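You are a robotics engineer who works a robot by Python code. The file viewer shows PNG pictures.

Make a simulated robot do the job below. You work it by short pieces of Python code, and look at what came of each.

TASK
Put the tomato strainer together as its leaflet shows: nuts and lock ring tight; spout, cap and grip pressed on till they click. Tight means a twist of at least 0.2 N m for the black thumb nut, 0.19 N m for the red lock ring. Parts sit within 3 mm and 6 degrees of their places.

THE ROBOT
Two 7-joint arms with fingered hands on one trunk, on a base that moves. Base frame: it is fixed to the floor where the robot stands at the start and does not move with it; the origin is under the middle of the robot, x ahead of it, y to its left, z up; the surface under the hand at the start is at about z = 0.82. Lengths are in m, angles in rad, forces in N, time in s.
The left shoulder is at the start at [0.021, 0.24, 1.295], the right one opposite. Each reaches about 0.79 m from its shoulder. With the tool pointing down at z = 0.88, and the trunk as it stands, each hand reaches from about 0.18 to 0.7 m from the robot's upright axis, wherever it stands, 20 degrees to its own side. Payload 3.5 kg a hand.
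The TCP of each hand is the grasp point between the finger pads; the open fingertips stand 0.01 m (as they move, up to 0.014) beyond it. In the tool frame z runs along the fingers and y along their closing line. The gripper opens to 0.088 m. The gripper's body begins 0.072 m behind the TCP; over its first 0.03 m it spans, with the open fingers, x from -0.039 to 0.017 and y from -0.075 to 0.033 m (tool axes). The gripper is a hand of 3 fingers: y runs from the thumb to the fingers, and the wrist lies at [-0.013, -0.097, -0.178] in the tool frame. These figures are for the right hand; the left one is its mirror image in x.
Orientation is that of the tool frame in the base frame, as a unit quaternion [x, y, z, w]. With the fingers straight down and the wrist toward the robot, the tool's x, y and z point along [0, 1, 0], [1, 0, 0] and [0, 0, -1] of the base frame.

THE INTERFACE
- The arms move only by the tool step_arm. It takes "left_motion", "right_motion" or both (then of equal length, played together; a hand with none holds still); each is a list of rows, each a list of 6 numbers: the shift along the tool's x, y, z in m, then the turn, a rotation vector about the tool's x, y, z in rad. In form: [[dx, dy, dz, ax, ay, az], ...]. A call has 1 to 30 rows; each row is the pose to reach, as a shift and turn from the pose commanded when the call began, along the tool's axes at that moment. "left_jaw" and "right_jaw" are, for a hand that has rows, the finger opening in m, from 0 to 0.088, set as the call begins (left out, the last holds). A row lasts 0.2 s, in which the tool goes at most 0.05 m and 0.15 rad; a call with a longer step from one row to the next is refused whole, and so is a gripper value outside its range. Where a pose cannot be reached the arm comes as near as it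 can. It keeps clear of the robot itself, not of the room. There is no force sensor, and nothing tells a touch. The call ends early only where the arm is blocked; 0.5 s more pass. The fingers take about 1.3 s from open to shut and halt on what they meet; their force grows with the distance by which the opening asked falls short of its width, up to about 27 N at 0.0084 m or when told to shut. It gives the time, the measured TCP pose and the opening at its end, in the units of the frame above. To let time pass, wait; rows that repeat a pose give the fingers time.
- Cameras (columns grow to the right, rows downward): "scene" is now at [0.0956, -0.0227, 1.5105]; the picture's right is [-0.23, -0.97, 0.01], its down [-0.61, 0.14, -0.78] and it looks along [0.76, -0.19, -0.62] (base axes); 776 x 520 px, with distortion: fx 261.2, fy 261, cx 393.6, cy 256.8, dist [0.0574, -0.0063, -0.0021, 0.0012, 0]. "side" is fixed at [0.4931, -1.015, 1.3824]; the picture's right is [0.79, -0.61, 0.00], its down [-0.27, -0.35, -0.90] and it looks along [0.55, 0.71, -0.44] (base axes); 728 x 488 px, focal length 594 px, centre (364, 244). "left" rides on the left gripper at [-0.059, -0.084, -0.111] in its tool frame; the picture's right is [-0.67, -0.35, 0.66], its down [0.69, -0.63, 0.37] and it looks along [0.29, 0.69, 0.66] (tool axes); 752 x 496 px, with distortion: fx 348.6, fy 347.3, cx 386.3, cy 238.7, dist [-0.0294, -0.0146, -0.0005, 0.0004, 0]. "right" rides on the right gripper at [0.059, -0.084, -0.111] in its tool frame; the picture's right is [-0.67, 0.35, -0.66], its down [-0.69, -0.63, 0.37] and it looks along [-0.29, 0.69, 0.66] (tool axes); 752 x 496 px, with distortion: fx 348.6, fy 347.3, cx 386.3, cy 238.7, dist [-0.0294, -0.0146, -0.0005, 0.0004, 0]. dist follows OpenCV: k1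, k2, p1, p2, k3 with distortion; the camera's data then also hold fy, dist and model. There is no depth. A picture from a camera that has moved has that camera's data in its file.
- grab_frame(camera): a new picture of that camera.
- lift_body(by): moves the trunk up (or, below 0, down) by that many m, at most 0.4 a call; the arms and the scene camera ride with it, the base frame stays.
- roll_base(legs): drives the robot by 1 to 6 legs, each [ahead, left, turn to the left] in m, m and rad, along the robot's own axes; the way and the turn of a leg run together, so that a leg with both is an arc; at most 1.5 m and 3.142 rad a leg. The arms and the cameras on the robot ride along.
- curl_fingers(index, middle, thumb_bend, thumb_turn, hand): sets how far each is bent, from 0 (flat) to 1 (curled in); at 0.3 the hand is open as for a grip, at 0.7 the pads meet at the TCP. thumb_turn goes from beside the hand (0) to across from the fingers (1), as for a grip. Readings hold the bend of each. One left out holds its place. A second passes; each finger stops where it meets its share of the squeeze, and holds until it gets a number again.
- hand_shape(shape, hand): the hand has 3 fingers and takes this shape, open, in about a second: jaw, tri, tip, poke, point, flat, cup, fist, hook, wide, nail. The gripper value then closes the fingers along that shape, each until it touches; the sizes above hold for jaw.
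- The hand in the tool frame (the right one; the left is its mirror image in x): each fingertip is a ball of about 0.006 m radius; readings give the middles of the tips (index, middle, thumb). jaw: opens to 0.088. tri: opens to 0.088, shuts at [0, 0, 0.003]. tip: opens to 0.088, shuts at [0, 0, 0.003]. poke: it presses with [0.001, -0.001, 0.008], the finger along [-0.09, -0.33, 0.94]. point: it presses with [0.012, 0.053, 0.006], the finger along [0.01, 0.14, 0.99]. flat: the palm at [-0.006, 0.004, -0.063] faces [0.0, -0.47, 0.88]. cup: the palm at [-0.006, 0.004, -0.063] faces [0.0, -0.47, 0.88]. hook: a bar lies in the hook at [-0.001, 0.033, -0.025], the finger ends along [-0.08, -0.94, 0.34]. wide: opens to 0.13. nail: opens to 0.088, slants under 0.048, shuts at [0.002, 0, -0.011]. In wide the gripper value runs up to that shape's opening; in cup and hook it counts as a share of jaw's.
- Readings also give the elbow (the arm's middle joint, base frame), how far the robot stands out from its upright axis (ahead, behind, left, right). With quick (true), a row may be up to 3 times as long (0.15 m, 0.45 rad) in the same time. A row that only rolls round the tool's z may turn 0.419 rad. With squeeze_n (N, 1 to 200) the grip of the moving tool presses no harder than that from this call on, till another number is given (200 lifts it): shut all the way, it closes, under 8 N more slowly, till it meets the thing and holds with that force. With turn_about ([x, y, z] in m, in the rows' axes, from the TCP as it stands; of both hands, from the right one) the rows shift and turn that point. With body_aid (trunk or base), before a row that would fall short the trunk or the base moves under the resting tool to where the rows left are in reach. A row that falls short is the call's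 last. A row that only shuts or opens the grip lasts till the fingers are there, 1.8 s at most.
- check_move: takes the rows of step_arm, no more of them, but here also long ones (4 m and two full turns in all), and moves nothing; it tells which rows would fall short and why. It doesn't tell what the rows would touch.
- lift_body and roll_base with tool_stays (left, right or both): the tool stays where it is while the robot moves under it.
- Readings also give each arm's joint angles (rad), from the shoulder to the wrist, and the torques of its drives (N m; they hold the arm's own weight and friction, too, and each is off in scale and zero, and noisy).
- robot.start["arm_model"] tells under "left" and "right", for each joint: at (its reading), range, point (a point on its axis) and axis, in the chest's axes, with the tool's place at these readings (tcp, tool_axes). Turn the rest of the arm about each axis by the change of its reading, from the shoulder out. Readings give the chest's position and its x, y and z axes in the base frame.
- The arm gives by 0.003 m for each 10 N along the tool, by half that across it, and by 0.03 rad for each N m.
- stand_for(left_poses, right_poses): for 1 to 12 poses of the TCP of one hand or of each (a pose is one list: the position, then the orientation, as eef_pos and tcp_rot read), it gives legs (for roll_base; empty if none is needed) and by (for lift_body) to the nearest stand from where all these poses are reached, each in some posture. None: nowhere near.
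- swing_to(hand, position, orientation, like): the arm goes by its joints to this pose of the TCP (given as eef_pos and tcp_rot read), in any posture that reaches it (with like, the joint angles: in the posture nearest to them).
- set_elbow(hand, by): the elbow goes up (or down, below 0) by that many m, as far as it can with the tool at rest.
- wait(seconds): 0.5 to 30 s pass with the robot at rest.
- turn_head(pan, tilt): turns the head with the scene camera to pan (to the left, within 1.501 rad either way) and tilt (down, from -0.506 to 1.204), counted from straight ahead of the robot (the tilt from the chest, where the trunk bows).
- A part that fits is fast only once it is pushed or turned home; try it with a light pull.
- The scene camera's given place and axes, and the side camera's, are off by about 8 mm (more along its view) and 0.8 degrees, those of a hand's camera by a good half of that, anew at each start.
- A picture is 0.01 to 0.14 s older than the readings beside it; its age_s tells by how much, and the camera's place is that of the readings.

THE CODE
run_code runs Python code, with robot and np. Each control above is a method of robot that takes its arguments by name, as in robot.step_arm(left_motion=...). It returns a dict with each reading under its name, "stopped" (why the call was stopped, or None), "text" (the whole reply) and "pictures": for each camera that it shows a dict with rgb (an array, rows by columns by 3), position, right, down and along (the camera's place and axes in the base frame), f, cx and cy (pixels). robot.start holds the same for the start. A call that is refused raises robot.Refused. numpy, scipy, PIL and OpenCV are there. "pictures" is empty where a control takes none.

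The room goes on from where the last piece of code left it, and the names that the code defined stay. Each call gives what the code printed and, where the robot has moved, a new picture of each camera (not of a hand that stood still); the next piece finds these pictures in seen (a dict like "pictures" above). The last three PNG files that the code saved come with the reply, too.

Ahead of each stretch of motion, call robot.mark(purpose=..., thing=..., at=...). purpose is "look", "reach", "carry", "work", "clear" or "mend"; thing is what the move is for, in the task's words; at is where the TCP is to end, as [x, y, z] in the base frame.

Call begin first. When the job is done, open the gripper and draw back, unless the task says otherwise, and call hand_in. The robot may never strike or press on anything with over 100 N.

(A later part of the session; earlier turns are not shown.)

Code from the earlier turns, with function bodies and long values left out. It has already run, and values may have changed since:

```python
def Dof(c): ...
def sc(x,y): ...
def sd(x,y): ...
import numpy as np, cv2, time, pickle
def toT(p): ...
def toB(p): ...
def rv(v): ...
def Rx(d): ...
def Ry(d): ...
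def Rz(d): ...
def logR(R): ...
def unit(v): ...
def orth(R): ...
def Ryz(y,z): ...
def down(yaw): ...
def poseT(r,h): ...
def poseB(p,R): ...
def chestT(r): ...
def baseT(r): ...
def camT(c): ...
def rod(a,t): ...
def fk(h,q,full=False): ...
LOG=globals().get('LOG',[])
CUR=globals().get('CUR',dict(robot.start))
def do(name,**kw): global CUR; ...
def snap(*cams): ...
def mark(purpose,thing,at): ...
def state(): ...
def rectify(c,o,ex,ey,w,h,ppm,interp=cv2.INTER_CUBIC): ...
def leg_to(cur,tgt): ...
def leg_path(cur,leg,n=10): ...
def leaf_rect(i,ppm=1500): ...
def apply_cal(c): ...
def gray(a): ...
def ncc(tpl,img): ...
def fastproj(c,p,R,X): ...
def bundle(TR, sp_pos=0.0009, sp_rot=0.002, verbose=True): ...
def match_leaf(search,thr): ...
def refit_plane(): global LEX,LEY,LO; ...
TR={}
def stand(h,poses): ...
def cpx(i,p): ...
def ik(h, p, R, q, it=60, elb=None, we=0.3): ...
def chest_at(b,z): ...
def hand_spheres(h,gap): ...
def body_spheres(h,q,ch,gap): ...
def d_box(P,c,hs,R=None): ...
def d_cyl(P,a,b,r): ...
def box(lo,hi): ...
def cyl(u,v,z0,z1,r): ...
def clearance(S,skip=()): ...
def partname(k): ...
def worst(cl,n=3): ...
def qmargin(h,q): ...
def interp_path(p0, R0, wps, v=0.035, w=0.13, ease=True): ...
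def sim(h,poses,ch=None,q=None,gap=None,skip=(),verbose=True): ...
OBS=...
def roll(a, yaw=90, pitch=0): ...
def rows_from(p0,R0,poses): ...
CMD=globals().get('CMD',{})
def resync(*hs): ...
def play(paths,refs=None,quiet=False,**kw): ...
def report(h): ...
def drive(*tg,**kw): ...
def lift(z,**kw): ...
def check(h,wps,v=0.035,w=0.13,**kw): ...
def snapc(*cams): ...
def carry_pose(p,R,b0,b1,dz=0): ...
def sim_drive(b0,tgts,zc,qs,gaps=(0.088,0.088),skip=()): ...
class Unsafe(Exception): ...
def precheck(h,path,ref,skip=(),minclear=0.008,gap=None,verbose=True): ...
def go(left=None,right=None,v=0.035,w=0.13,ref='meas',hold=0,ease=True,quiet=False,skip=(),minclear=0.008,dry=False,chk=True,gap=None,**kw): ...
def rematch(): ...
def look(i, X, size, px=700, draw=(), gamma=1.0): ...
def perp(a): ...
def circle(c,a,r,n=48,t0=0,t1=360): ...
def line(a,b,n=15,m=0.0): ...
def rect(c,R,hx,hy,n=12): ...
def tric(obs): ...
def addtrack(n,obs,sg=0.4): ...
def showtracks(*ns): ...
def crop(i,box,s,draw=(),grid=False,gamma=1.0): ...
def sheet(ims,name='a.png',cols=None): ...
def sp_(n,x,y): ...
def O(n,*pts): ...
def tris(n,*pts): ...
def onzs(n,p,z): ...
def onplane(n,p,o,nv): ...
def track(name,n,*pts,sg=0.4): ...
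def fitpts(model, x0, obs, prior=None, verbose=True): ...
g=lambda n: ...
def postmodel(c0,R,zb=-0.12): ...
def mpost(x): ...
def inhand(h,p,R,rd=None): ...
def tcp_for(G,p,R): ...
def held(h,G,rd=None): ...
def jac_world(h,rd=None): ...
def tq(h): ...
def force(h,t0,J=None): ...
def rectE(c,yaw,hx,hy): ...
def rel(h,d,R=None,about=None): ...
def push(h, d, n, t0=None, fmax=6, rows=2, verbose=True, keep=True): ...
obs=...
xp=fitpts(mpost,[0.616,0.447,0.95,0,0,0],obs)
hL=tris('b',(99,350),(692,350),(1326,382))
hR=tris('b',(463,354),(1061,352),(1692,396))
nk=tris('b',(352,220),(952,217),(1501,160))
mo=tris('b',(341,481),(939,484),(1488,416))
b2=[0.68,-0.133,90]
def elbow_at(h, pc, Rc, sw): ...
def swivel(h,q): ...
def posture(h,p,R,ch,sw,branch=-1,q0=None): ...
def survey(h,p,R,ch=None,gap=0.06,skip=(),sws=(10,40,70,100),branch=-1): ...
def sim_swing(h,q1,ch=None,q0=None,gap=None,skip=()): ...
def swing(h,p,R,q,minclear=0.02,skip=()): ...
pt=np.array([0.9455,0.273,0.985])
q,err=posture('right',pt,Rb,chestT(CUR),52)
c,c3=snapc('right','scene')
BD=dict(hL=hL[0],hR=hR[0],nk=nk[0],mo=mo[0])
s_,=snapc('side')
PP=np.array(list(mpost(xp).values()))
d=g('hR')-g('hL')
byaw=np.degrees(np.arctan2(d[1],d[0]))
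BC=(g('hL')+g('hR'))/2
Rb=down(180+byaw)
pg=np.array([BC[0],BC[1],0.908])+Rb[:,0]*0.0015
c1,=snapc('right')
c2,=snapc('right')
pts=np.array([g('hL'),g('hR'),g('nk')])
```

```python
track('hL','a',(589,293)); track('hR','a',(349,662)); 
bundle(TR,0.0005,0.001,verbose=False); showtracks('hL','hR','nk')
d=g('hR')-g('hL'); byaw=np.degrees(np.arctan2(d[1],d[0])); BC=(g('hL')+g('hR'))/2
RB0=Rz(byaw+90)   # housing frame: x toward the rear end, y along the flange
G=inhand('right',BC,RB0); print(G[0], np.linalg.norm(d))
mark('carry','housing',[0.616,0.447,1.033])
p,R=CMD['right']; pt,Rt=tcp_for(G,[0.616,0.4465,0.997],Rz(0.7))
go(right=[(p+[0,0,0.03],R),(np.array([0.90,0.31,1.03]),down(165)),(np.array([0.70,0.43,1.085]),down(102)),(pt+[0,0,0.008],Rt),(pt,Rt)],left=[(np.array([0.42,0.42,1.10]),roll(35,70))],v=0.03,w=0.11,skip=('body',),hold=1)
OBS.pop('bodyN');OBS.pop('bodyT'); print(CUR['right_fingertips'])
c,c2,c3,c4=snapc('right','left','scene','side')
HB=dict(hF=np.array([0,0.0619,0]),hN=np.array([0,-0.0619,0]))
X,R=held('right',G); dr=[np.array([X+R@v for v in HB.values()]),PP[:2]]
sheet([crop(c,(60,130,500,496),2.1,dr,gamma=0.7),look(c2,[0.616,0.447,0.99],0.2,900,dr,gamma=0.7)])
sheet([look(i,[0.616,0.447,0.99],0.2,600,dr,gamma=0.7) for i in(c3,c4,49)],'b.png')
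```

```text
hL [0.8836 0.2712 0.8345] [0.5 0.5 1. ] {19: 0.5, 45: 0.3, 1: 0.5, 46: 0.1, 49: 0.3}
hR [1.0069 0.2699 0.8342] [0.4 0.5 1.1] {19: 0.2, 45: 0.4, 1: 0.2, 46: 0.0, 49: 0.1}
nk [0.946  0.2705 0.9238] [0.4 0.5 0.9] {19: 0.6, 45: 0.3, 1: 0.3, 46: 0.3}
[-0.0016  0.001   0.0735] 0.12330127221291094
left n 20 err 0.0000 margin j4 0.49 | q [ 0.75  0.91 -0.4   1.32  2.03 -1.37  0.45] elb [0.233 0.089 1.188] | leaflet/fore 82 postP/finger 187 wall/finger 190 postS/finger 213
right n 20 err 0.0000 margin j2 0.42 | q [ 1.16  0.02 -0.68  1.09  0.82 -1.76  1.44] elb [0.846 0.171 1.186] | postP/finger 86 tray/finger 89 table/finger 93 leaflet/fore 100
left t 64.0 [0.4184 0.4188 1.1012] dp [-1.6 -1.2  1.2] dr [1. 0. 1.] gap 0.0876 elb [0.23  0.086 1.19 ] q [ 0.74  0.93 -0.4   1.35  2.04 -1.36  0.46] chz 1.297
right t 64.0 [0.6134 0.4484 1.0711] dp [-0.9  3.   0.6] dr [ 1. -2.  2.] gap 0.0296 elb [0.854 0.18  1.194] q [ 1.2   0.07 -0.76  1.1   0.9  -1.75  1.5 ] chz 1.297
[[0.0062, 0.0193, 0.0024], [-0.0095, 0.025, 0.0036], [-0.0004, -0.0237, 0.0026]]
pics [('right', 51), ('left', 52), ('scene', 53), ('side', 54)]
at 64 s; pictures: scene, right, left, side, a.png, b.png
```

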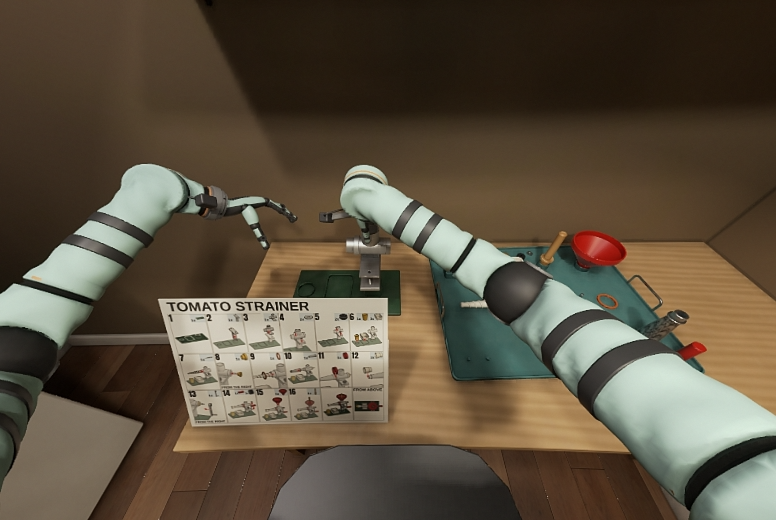

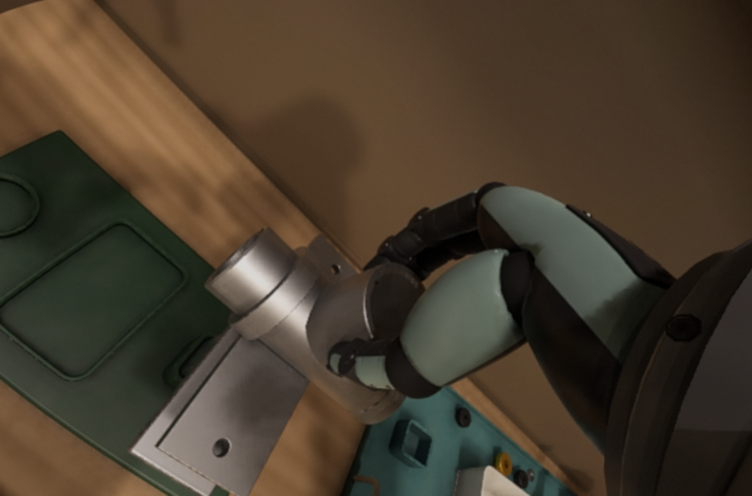

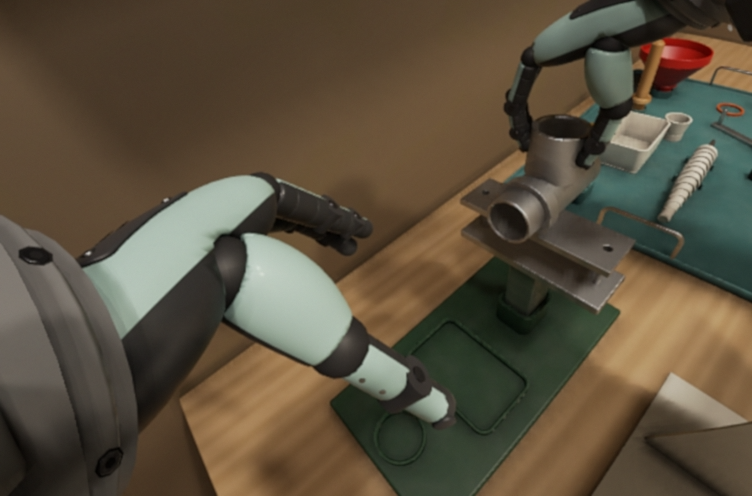

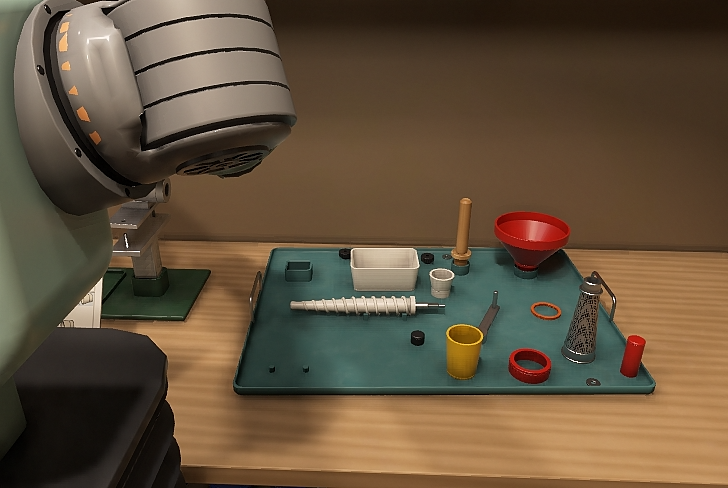

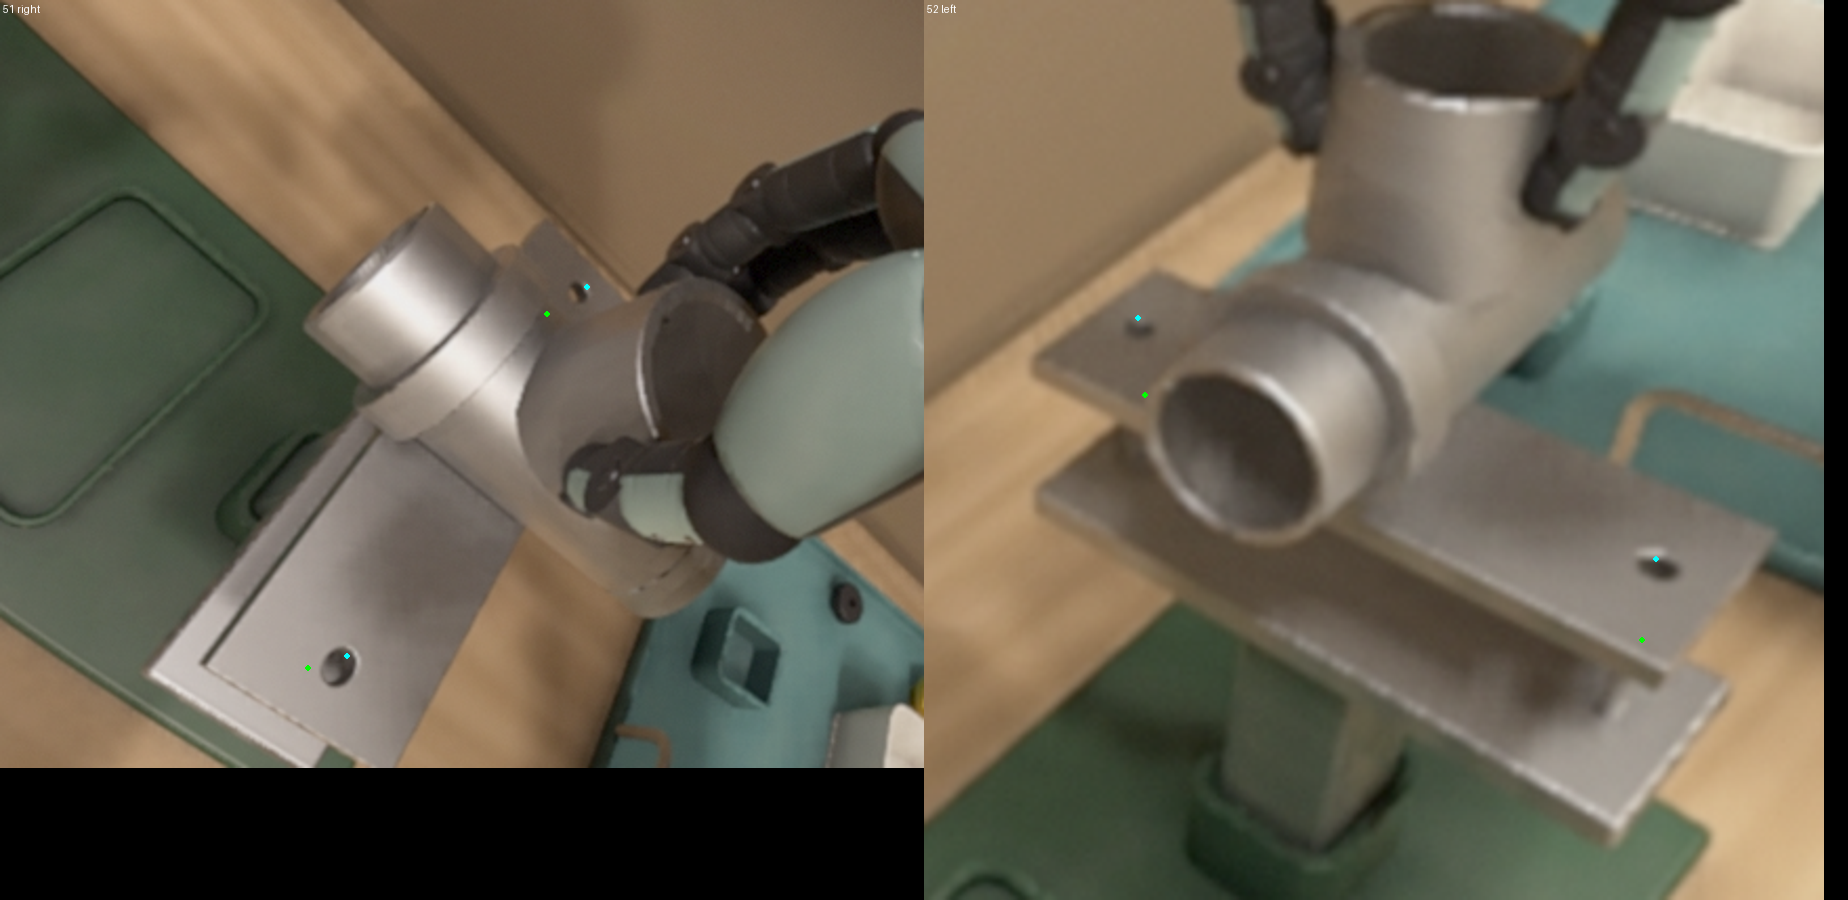

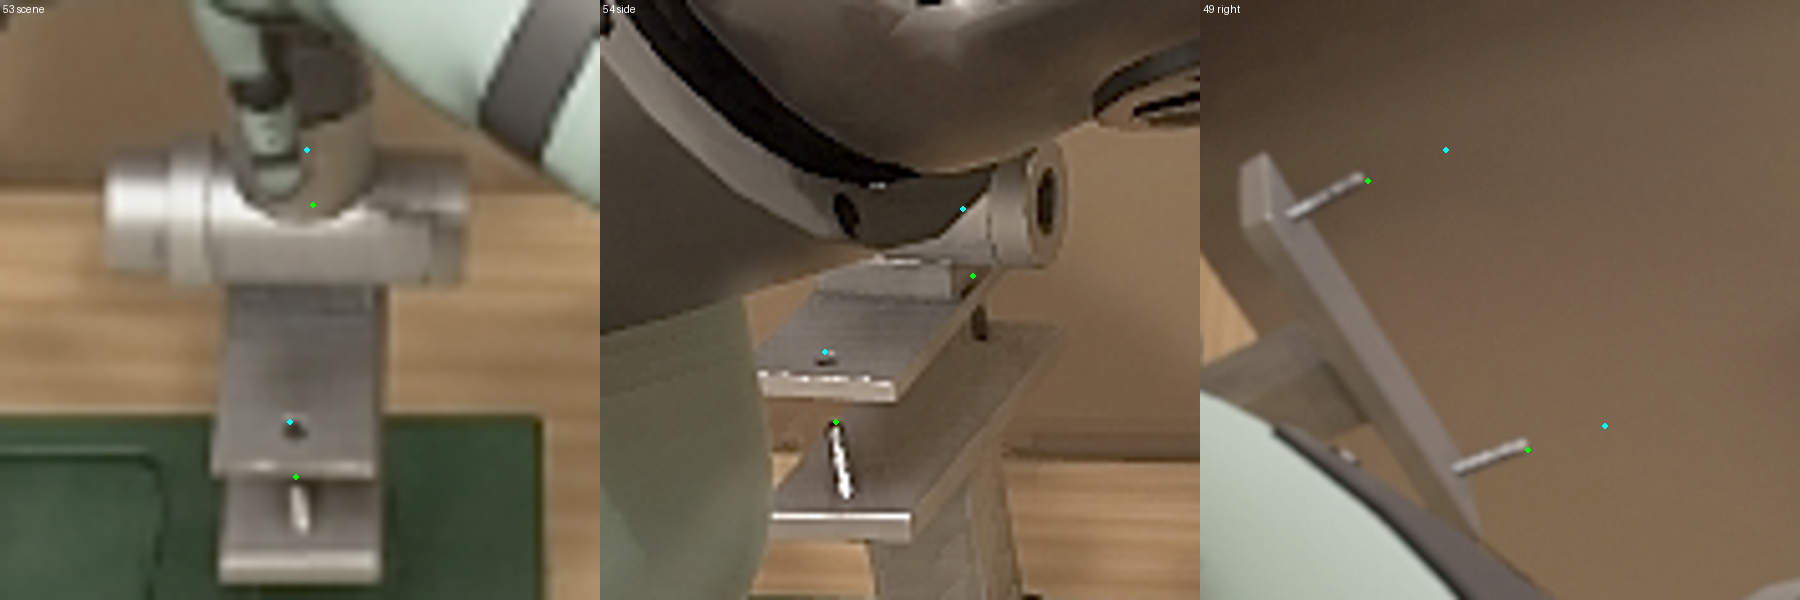

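```python
for n,(i,u) in obs:
    TR.setdefault('m_P'+n,dict(obs={}))['obs'][i]=(u,0.6)
track('PstudN','b',(836,425),(1363,177)); track('PstudF','b',(1526,442))
track('PplNL','a',(146,674),(1617,822),sg=0.7); track('PplNL','b',(220,553),(1264,152),sg=0.7)
track('PplNR','a',(1729,688),sg=0.7); track('PplNR','b',(381,552),(911,515),(1270,212),sg=0.7)
track('PplFL','a',(1036,490),sg=0.7); track('PplFR','b',(1066,326),sg=0.7)
track('bN','a',(338,666),(1658,565)); track('bN','b',(294,428),(824,358)); track('bF','a',(578,293),(1139,327))
track('fNL','a',(203,664),(1663,668),sg=0.7); track('fNL','b',(213,465),sg=0.7); track('fNR','a',(1776,535),sg=0.7); track('fNR','b',(375,467),(893,384),sg=0.7)
track('fFL','a',(544,219),(1033,358),sg=0.7)
bundle(TR,0.0005,0.001,verbose=False); showtracks('PstudN','PstudF','PplNL','PplNR','PplFL','PplFR','bN','bF','fNL','fNR','fFL')
print('mouth',tris('a',(368,266),(1236,454)), 'rear',tris('b',(467,222),(1047,202)))
```

```text
PstudN [0.6167 0.3832 0.9736] [0.8 0.4 0.5] {42: 0.4, 43: 0.6, 54: 0.2, 49: 0.0}
PstudF [0.6161 0.5065 0.9735] [0.6 0.7 0.5] {42: 0.5, 43: 0.6, 44: 0.1, 49: 0.3}
PplNL [0.5916 0.3681 0.9494] [0.5 0.4 0.4] {42: 0.3, 43: 0.4, 51: 0.7, 52: 1.0, 53: 1.2, 49: 0.9}
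PplNR [0.6413 0.3688 0.9495] [0.6 0.4 0.6] {42: 0.3, 43: 0.5, 52: 1.5, 53: 1.3, 54: 0.8, 49: 0.7}
PplFL [0.5925 0.5237 0.9466] [2.1 2.5 2.6] {44: 0.2, 52: 0.2}
PplFR [0.6401 0.5232 0.9485] [0.9 1.8 0.9] {42: 0.1, 43: 0.1, 54: 0.1}
bN [0.6164 0.386  0.9958] [0.5 0.4 0.6] {51: 0.1, 52: 0.1, 53: 0.1, 54: 0.3}
bF [0.6143 0.5098 0.9949] [0.7 0.9 1.1] {51: 0.1, 52: 0.2}
fNL [0.5918 0.373  0.9967] [0.6 0.4 1.3] {51: 0.2, 52: 0.5, 53: 0.9}
fNR [0.642  0.3737 0.9924] [0.8 0.6 0.9] {52: 0.1, 53: 0.2, 54: 0.3}
fFL [0.5892 0.5219 0.9953] [0.8 1.3 1.6] {51: 0.0, 52: 0.0}
mouth (array([0.5584, 0.4459, 1.0315]), [0.4, 0.3]) rear (array([0.6703, 0.4469, 1.0256]), [0.0, 0.0])
at 64 s; pictures: none, as the robot has not moved
```

```python
Xb=(g('bN')+g('bF'))/2; Rbd=Rz(0.98)@Ry(3.6)@Rx(-0.3); G=inhand('right',Xb,Rbd)
St=(g('PstudN')+g('PstudF'))/2; Rs=Rz(0.28)
go(right=[tcp_for(G,[St[0],St[1],0.9835],Rs)],v=0.006,w=0.04,chk=False,hold=1)
X,R=held('right',G); print(X,St)
c,c2,c3,c4=snapc('right','left','scene','side')
dr=[np.array([X+R@v for v in HB.values()]),np.array([g('PstudN'),g('PstudF')])]
sheet([look(c,g('PstudN'),0.04,450,dr,gamma=0.7),look(c,g('PstudF'),0.04,450,dr,gamma=0.7),look(c2,g('PstudN')+[0,0,0.004],0.04,450,dr,gamma=0.7),look(c2,g('PstudF')+[0,0,0.004],0.04,450,dr,gamma=0.7),
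 look(c4,g('PstudN'),0.08,450,dr,gamma=0.7),look(c3,g('PstudN'),0.08,450,dr,gamma=0.7),look(c2,X,0.2,450,gamma=0.7),look(c3,X,0.2,450,gamma=0.7)],cols=4)
```

```text
right t 65.1 [0.6107 0.4447 1.0589] dp [ 0.9 -0.3 -0.1] dr [-2.  7.  3.] gap 0.0297 elb [0.842 0.178 1.198] q [ 1.21  0.03 -0.79  1.06  0.87 -1.77  1.51] chz 1.297
[0.6168 0.4444 0.9834] [0.6164 0.4448 0.9736]
pics [('right', 55), ('left', 56), ('scene', 57), ('side', 58)]
at 65 s; pictures: scene, right, side, a.png
```

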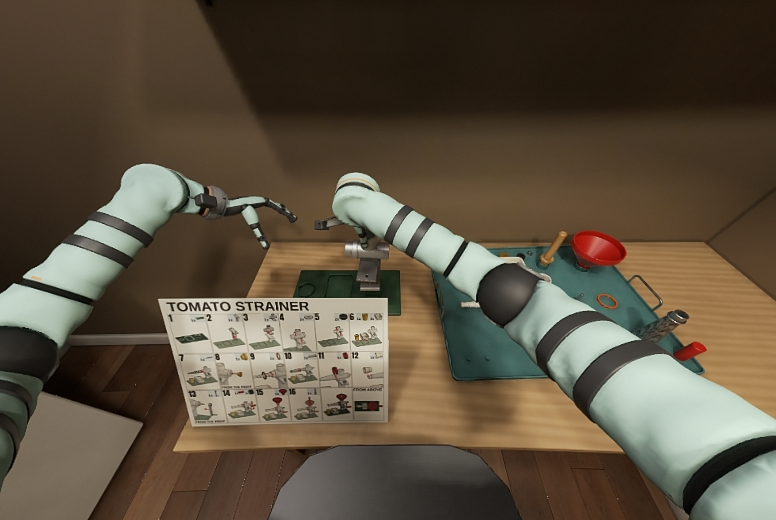

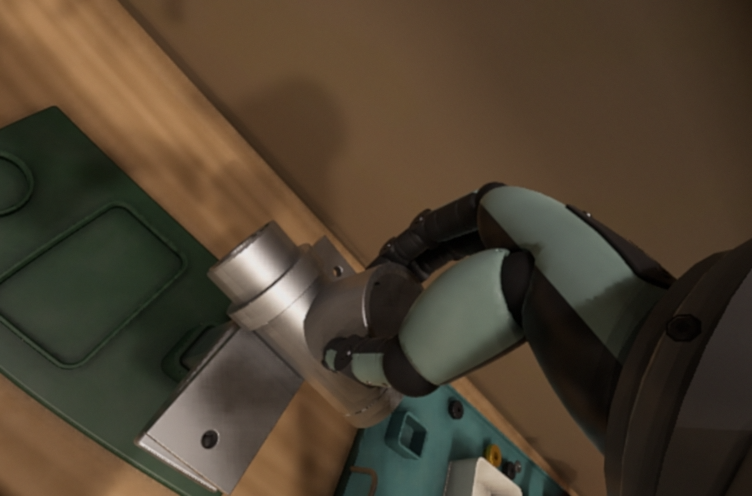

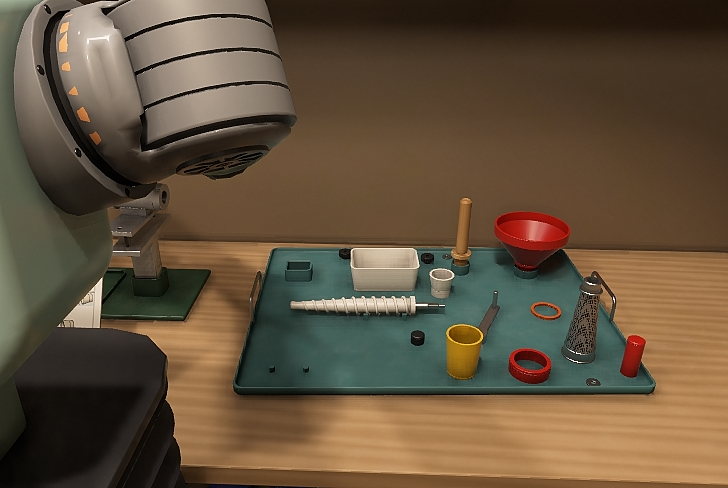

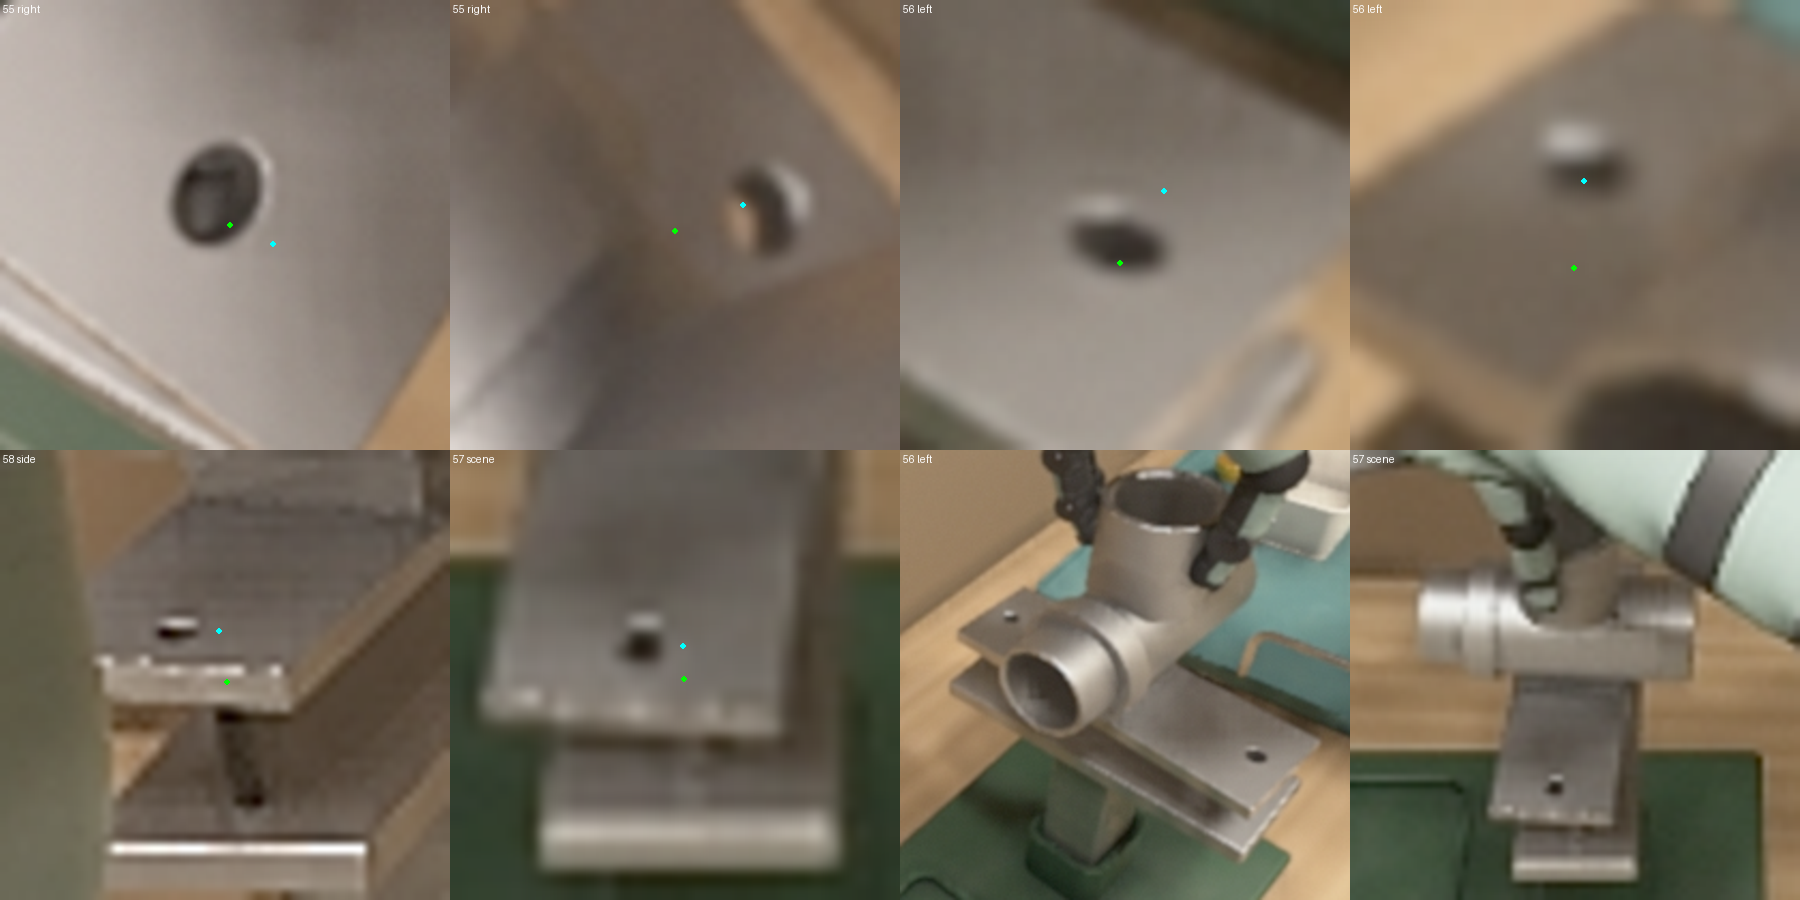

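```python
for l in LOG[-4:]: print(l[0],l[2]['right_fingertips'],l[2]['right_bend'],l[2]['right_finger_gap'])
N=tris('a',(221,192),(1114,236),(178,630),(643,638)); F=tris('a',(768,211),(1583,160)); print(N,F)
print('mouth z', tris('a',(1416,620),(1043,690)), 'rear',onplane('a',(1692,622),[0,0.4445,0],[0,1,0]),onplane('a',(1420,612),[0,0.4445,0],[0,1,0]))
print(onplane('a',(103,660),[0,0.371,0],[0,1,0]),onplane('a',(285,673),[0,0.369,0],[0,1,0]))
```

```text
step_arm [[0.0052, 0.0403, 0.0027], [-0.0092, 0.0404, 0.0024], [-0.0003, -0.0401, 0.0022]] [0.39, 0.39, 0.39, 0.99] 0.0678
step_arm [[0.0057, 0.023, 0.0027], [-0.0098, 0.0238, 0.0033], [0.0007, -0.0238, 0.0024]] [0.55, 0.53, 0.55, 1.0] 0.0322
step_arm [[0.0062, 0.0193, 0.0024], [-0.0095, 0.025, 0.0036], [-0.0004, -0.0237, 0.0026]] [0.58, 0.53, 0.55, 1.0] 0.0296
step_arm [[0.0052, 0.0204, 0.0023], [-0.0102, 0.0243, 0.004], [0.0025, -0.0242, 0.002]] [0.58, 0.53, 0.55, 0.99] 0.0297
(array([0.6103, 0.3834, 0.9836]), [1.1, 0.5, 0.4, 0.2]) (array([0.6187, 0.5082, 0.9829]), [0.1, 0.1])
mouth z (array([0.5522, 0.4436, 1.0216]), [0.9, 2.8]) rear [0.6659 0.4445 1.0168] [0.5531 0.4445 1.0224]
[0.6021 0.371  0.9831] [0.6339 0.369  0.9823]
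at 65 s; pictures: none, as the robot has not moved
```

```python
def holes_frame(N,F): d=F-N; return (N+F)/2,Rz(np.degrees(np.arctan2(d[1],d[0]))-90)
G=inhand('right',*holes_frame(N[0],F[0]))
go(right=[tcp_for(G,[St[0]+0.0003,St[1],0.982],Rs)],v=0.004,w=0.03,chk=False,hold=1); print(CUR['right_fingertips'])
def showholes():
    X,R=held('right',G); print(X,St)
    c,c2,c3,c4=snapc('right','left','scene','side')
    dr=[np.array([X+R@v for v in HB.values()]),np.array([g('PstudN'),g('PstudF')])]
    sheet([look(c,g('PstudN'),0.04,400,dr,gamma=0.7),look(c,g('PstudF'),0.04,400,dr,gamma=0.7),look(c2,g('PstudN')+[0,0,0.004],0.04,400,dr,gamma=0.7),look(c2,g('PstudF')+[0,0,0.004],0.04,400,dr,gamma=0.7),
     look(c4,g('PstudN'),0.08,400,dr,gamma=0.7),look(c3,g('PstudN'),0.08,400,dr,gamma=0.7),look(c2,X,0.2,400,gamma=0.7),look(c3,X,0.2,400,gamma=0.7)],cols=4)
showholes()
```

```text
right t 66.3 [0.6128 0.4421 1.0584] dp [-0.1 -1.4  0.7] dr [-2. -0. -7.] gap 0.0297 elb [0.855 0.173 1.192] q [ 1.19  0.06 -0.8   1.1   0.89 -1.74  1.44] chz 1.297
[[0.0052, 0.0204, 0.0023], [-0.0102, 0.0243, 0.004], [0.0025, -0.0242, 0.002]]
[0.6166 0.4433 0.9827] [0.6164 0.4448 0.9736]
pics [('right', 59), ('left', 60), ('scene', 61), ('side', 62)]
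at 66 s; pictures: scene, right, side, a.png
```

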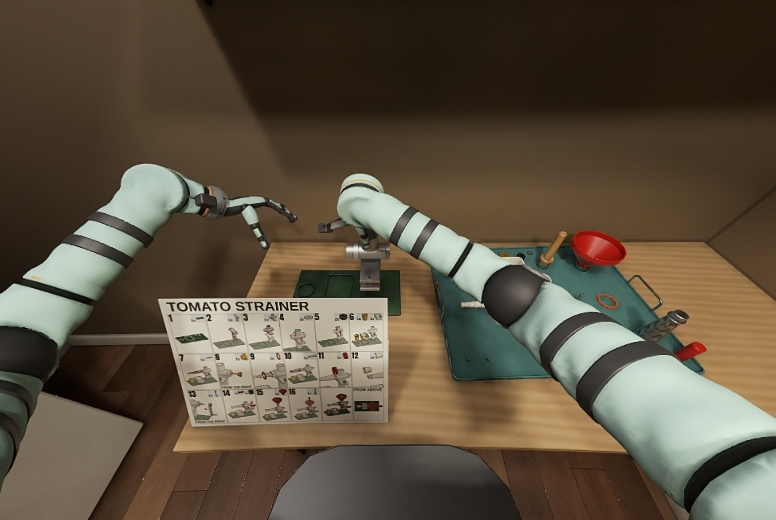

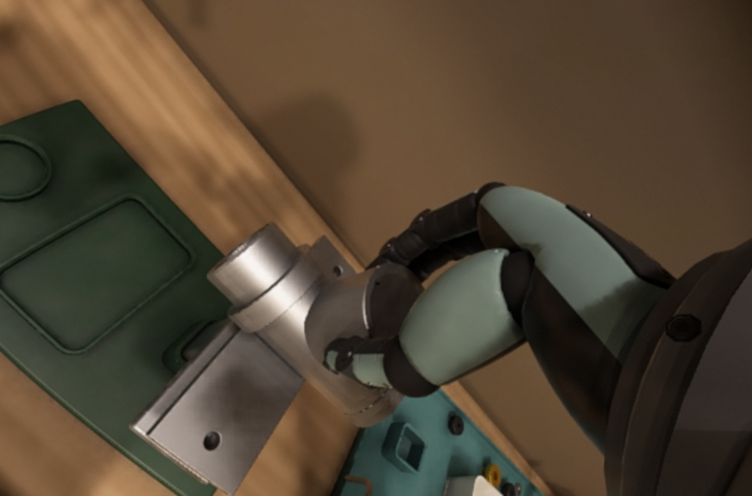

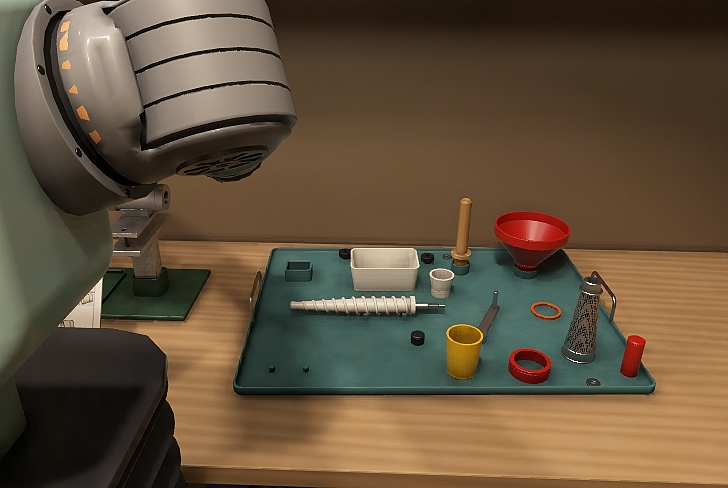

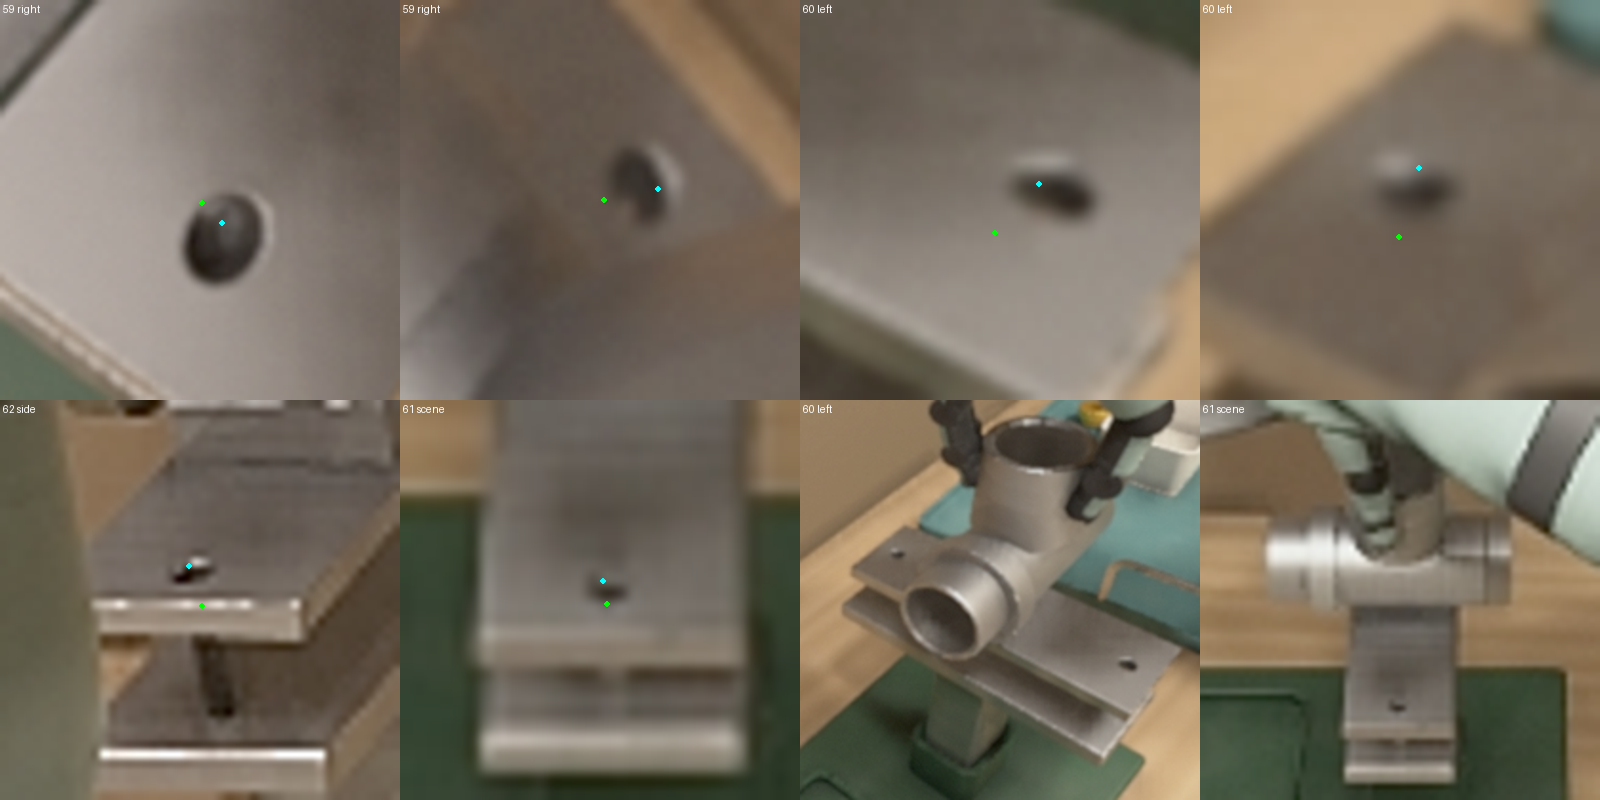

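```python
N=tris('a',(226,237),(1054,187),(193,570),(606,586)); F=tris('a',(646,184),(1412,183)); print(N,F)
G=inhand('right',*holes_frame(N[0],F[0]))
go(right=[tcp_for(G,[St[0]+0.0003,St[1]-0.0002,0.9812],Rs)],v=0.004,w=0.03,chk=False,hold=1); X,R=held('right',G); print(X,[X+R@v for v in HB.values()])
t0=tq('right')
if np.linalg.norm(X[:2]-St[:2])<0.0012:
    ok=push('right',[0,0,-0.007],2,t0,fmax=3,keep=False); print(CUR['right_fingertips'])
showholes()
```

```text
(array([0.6175, 0.3805, 0.9825]), [0.9, 0.4, 0.1, 0.1]) (array([0.6158, 0.5053, 0.9813]), [0.1, 0.1])
right t 67.1 [0.6112 0.4428 1.0575] dp [-1.7 -1.  -0.2] dr [ 4. -3.  2.] gap 0.0297 elb [0.852 0.174 1.192] q [ 1.19  0.06 -0.8   1.1   0.88 -1.74  1.45] chz 1.297
[0.6152 0.4439 0.981 ] [array([0.6148, 0.5058, 0.9813]), array([0.6157, 0.382 , 0.9808])]
[0.6152 0.4439 0.981 ] [0.6164 0.4448 0.9736]
pics [('right', 63), ('left', 64), ('scene', 65), ('side', 66)]
at 67 s; pictures: scene, side, a.png
```

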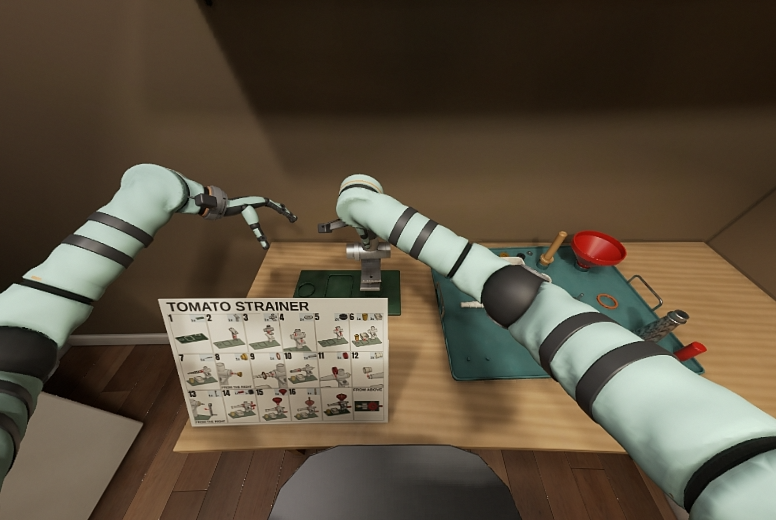

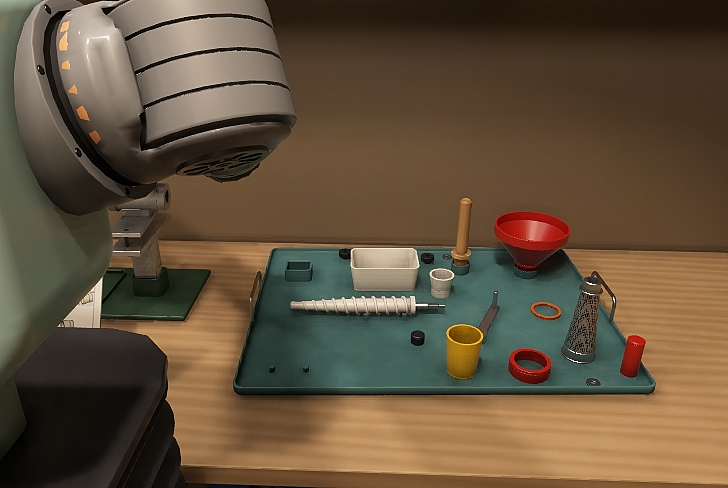

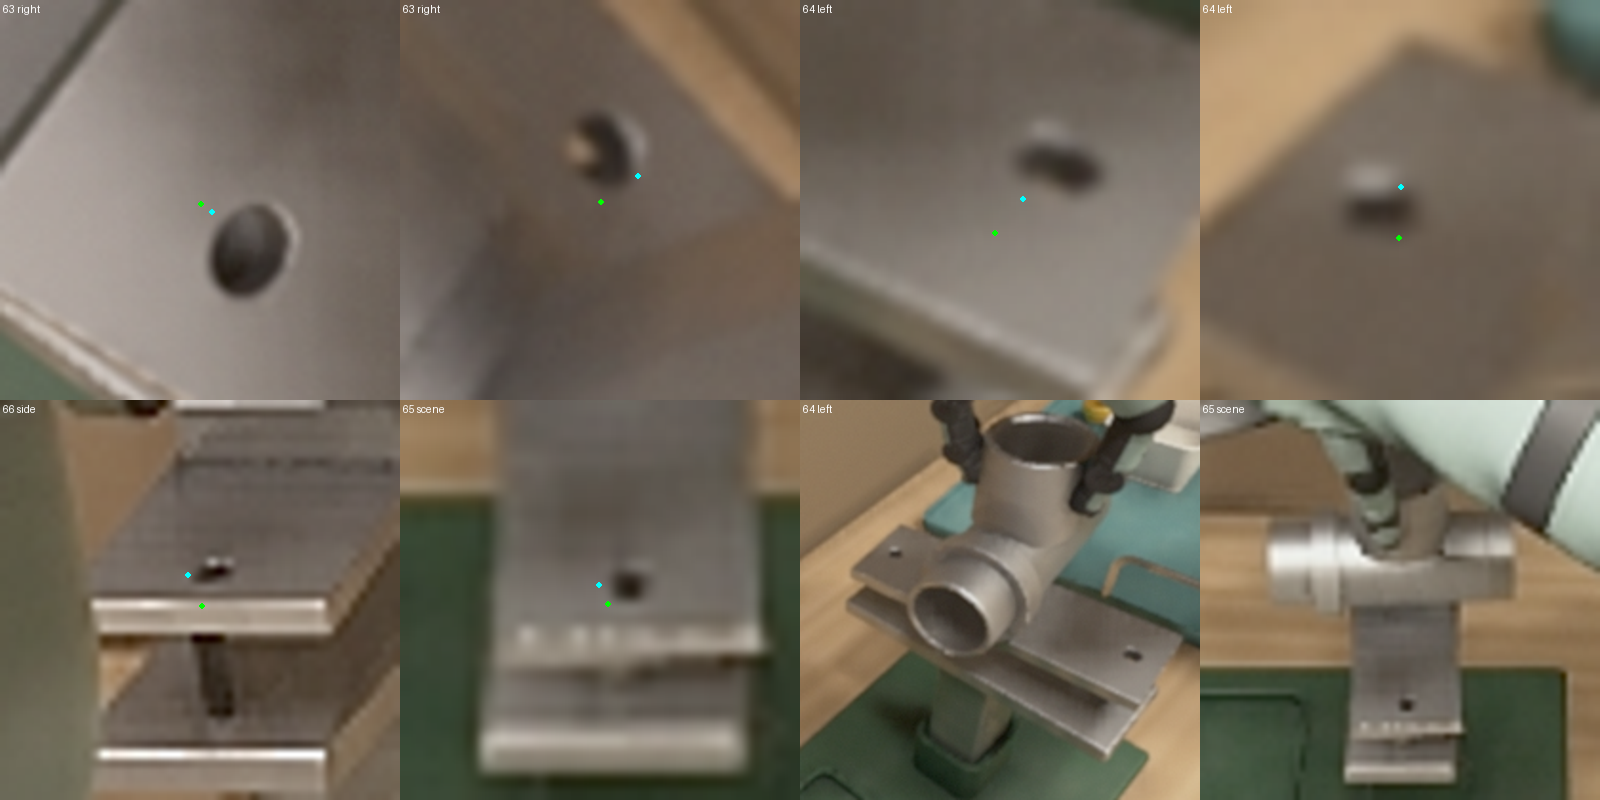

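```python
print(CUR['right_fingertips'],CUR['right_bend'])
N=tris('a',(251,249),(1058,156),(214,570),(630,579)); F=tris('a',(608,149),(1378,194)); print(N,F)
G=inhand('right',*holes_frame(N[0],F[0]))
go(right=[tcp_for(G,[St[0]+0.0003,St[1],0.983],Rs)],v=0.004,w=0.03,chk=False,hold=3,squeeze_n=12); print(CUR['right_fingertips'],CUR['right_bend'])
showholes()
```

```text
[[0.0052, 0.0204, 0.0023], [-0.0086, 0.0249, 0.0042], [-0.001, -0.0243, 0.002]] [0.58, 0.53, 0.57, 1.0]
(array([0.6213, 0.3818, 0.9823]), [1.4, 0.3, 0.1, 0.3]) (array([0.6104, 0.5048, 0.983 ]), [1.0, 0.7])
right t 68.6 [0.6123 0.4456 1.0579] dp [0.3 0.8 0.1] dr [3. 0. 0.] gap 0.0337 elb [0.846 0.172 1.196] q [ 1.21  0.03 -0.79  1.05  0.86 -1.78  1.53] chz 1.297
[[0.0043, 0.0202, 0.0027], [-0.0086, 0.0254, 0.0043], [0.0009, -0.0254, 0.002]] [0.56, 0.53, 0.55, 1.0]
[0.6169 0.4458 0.9831] [0.6164 0.4448 0.9736]
pics [('right', 67), ('left', 68), ('scene', 69), ('side', 70)]
at 69 s; pictures: scene, right, side, a.png
```

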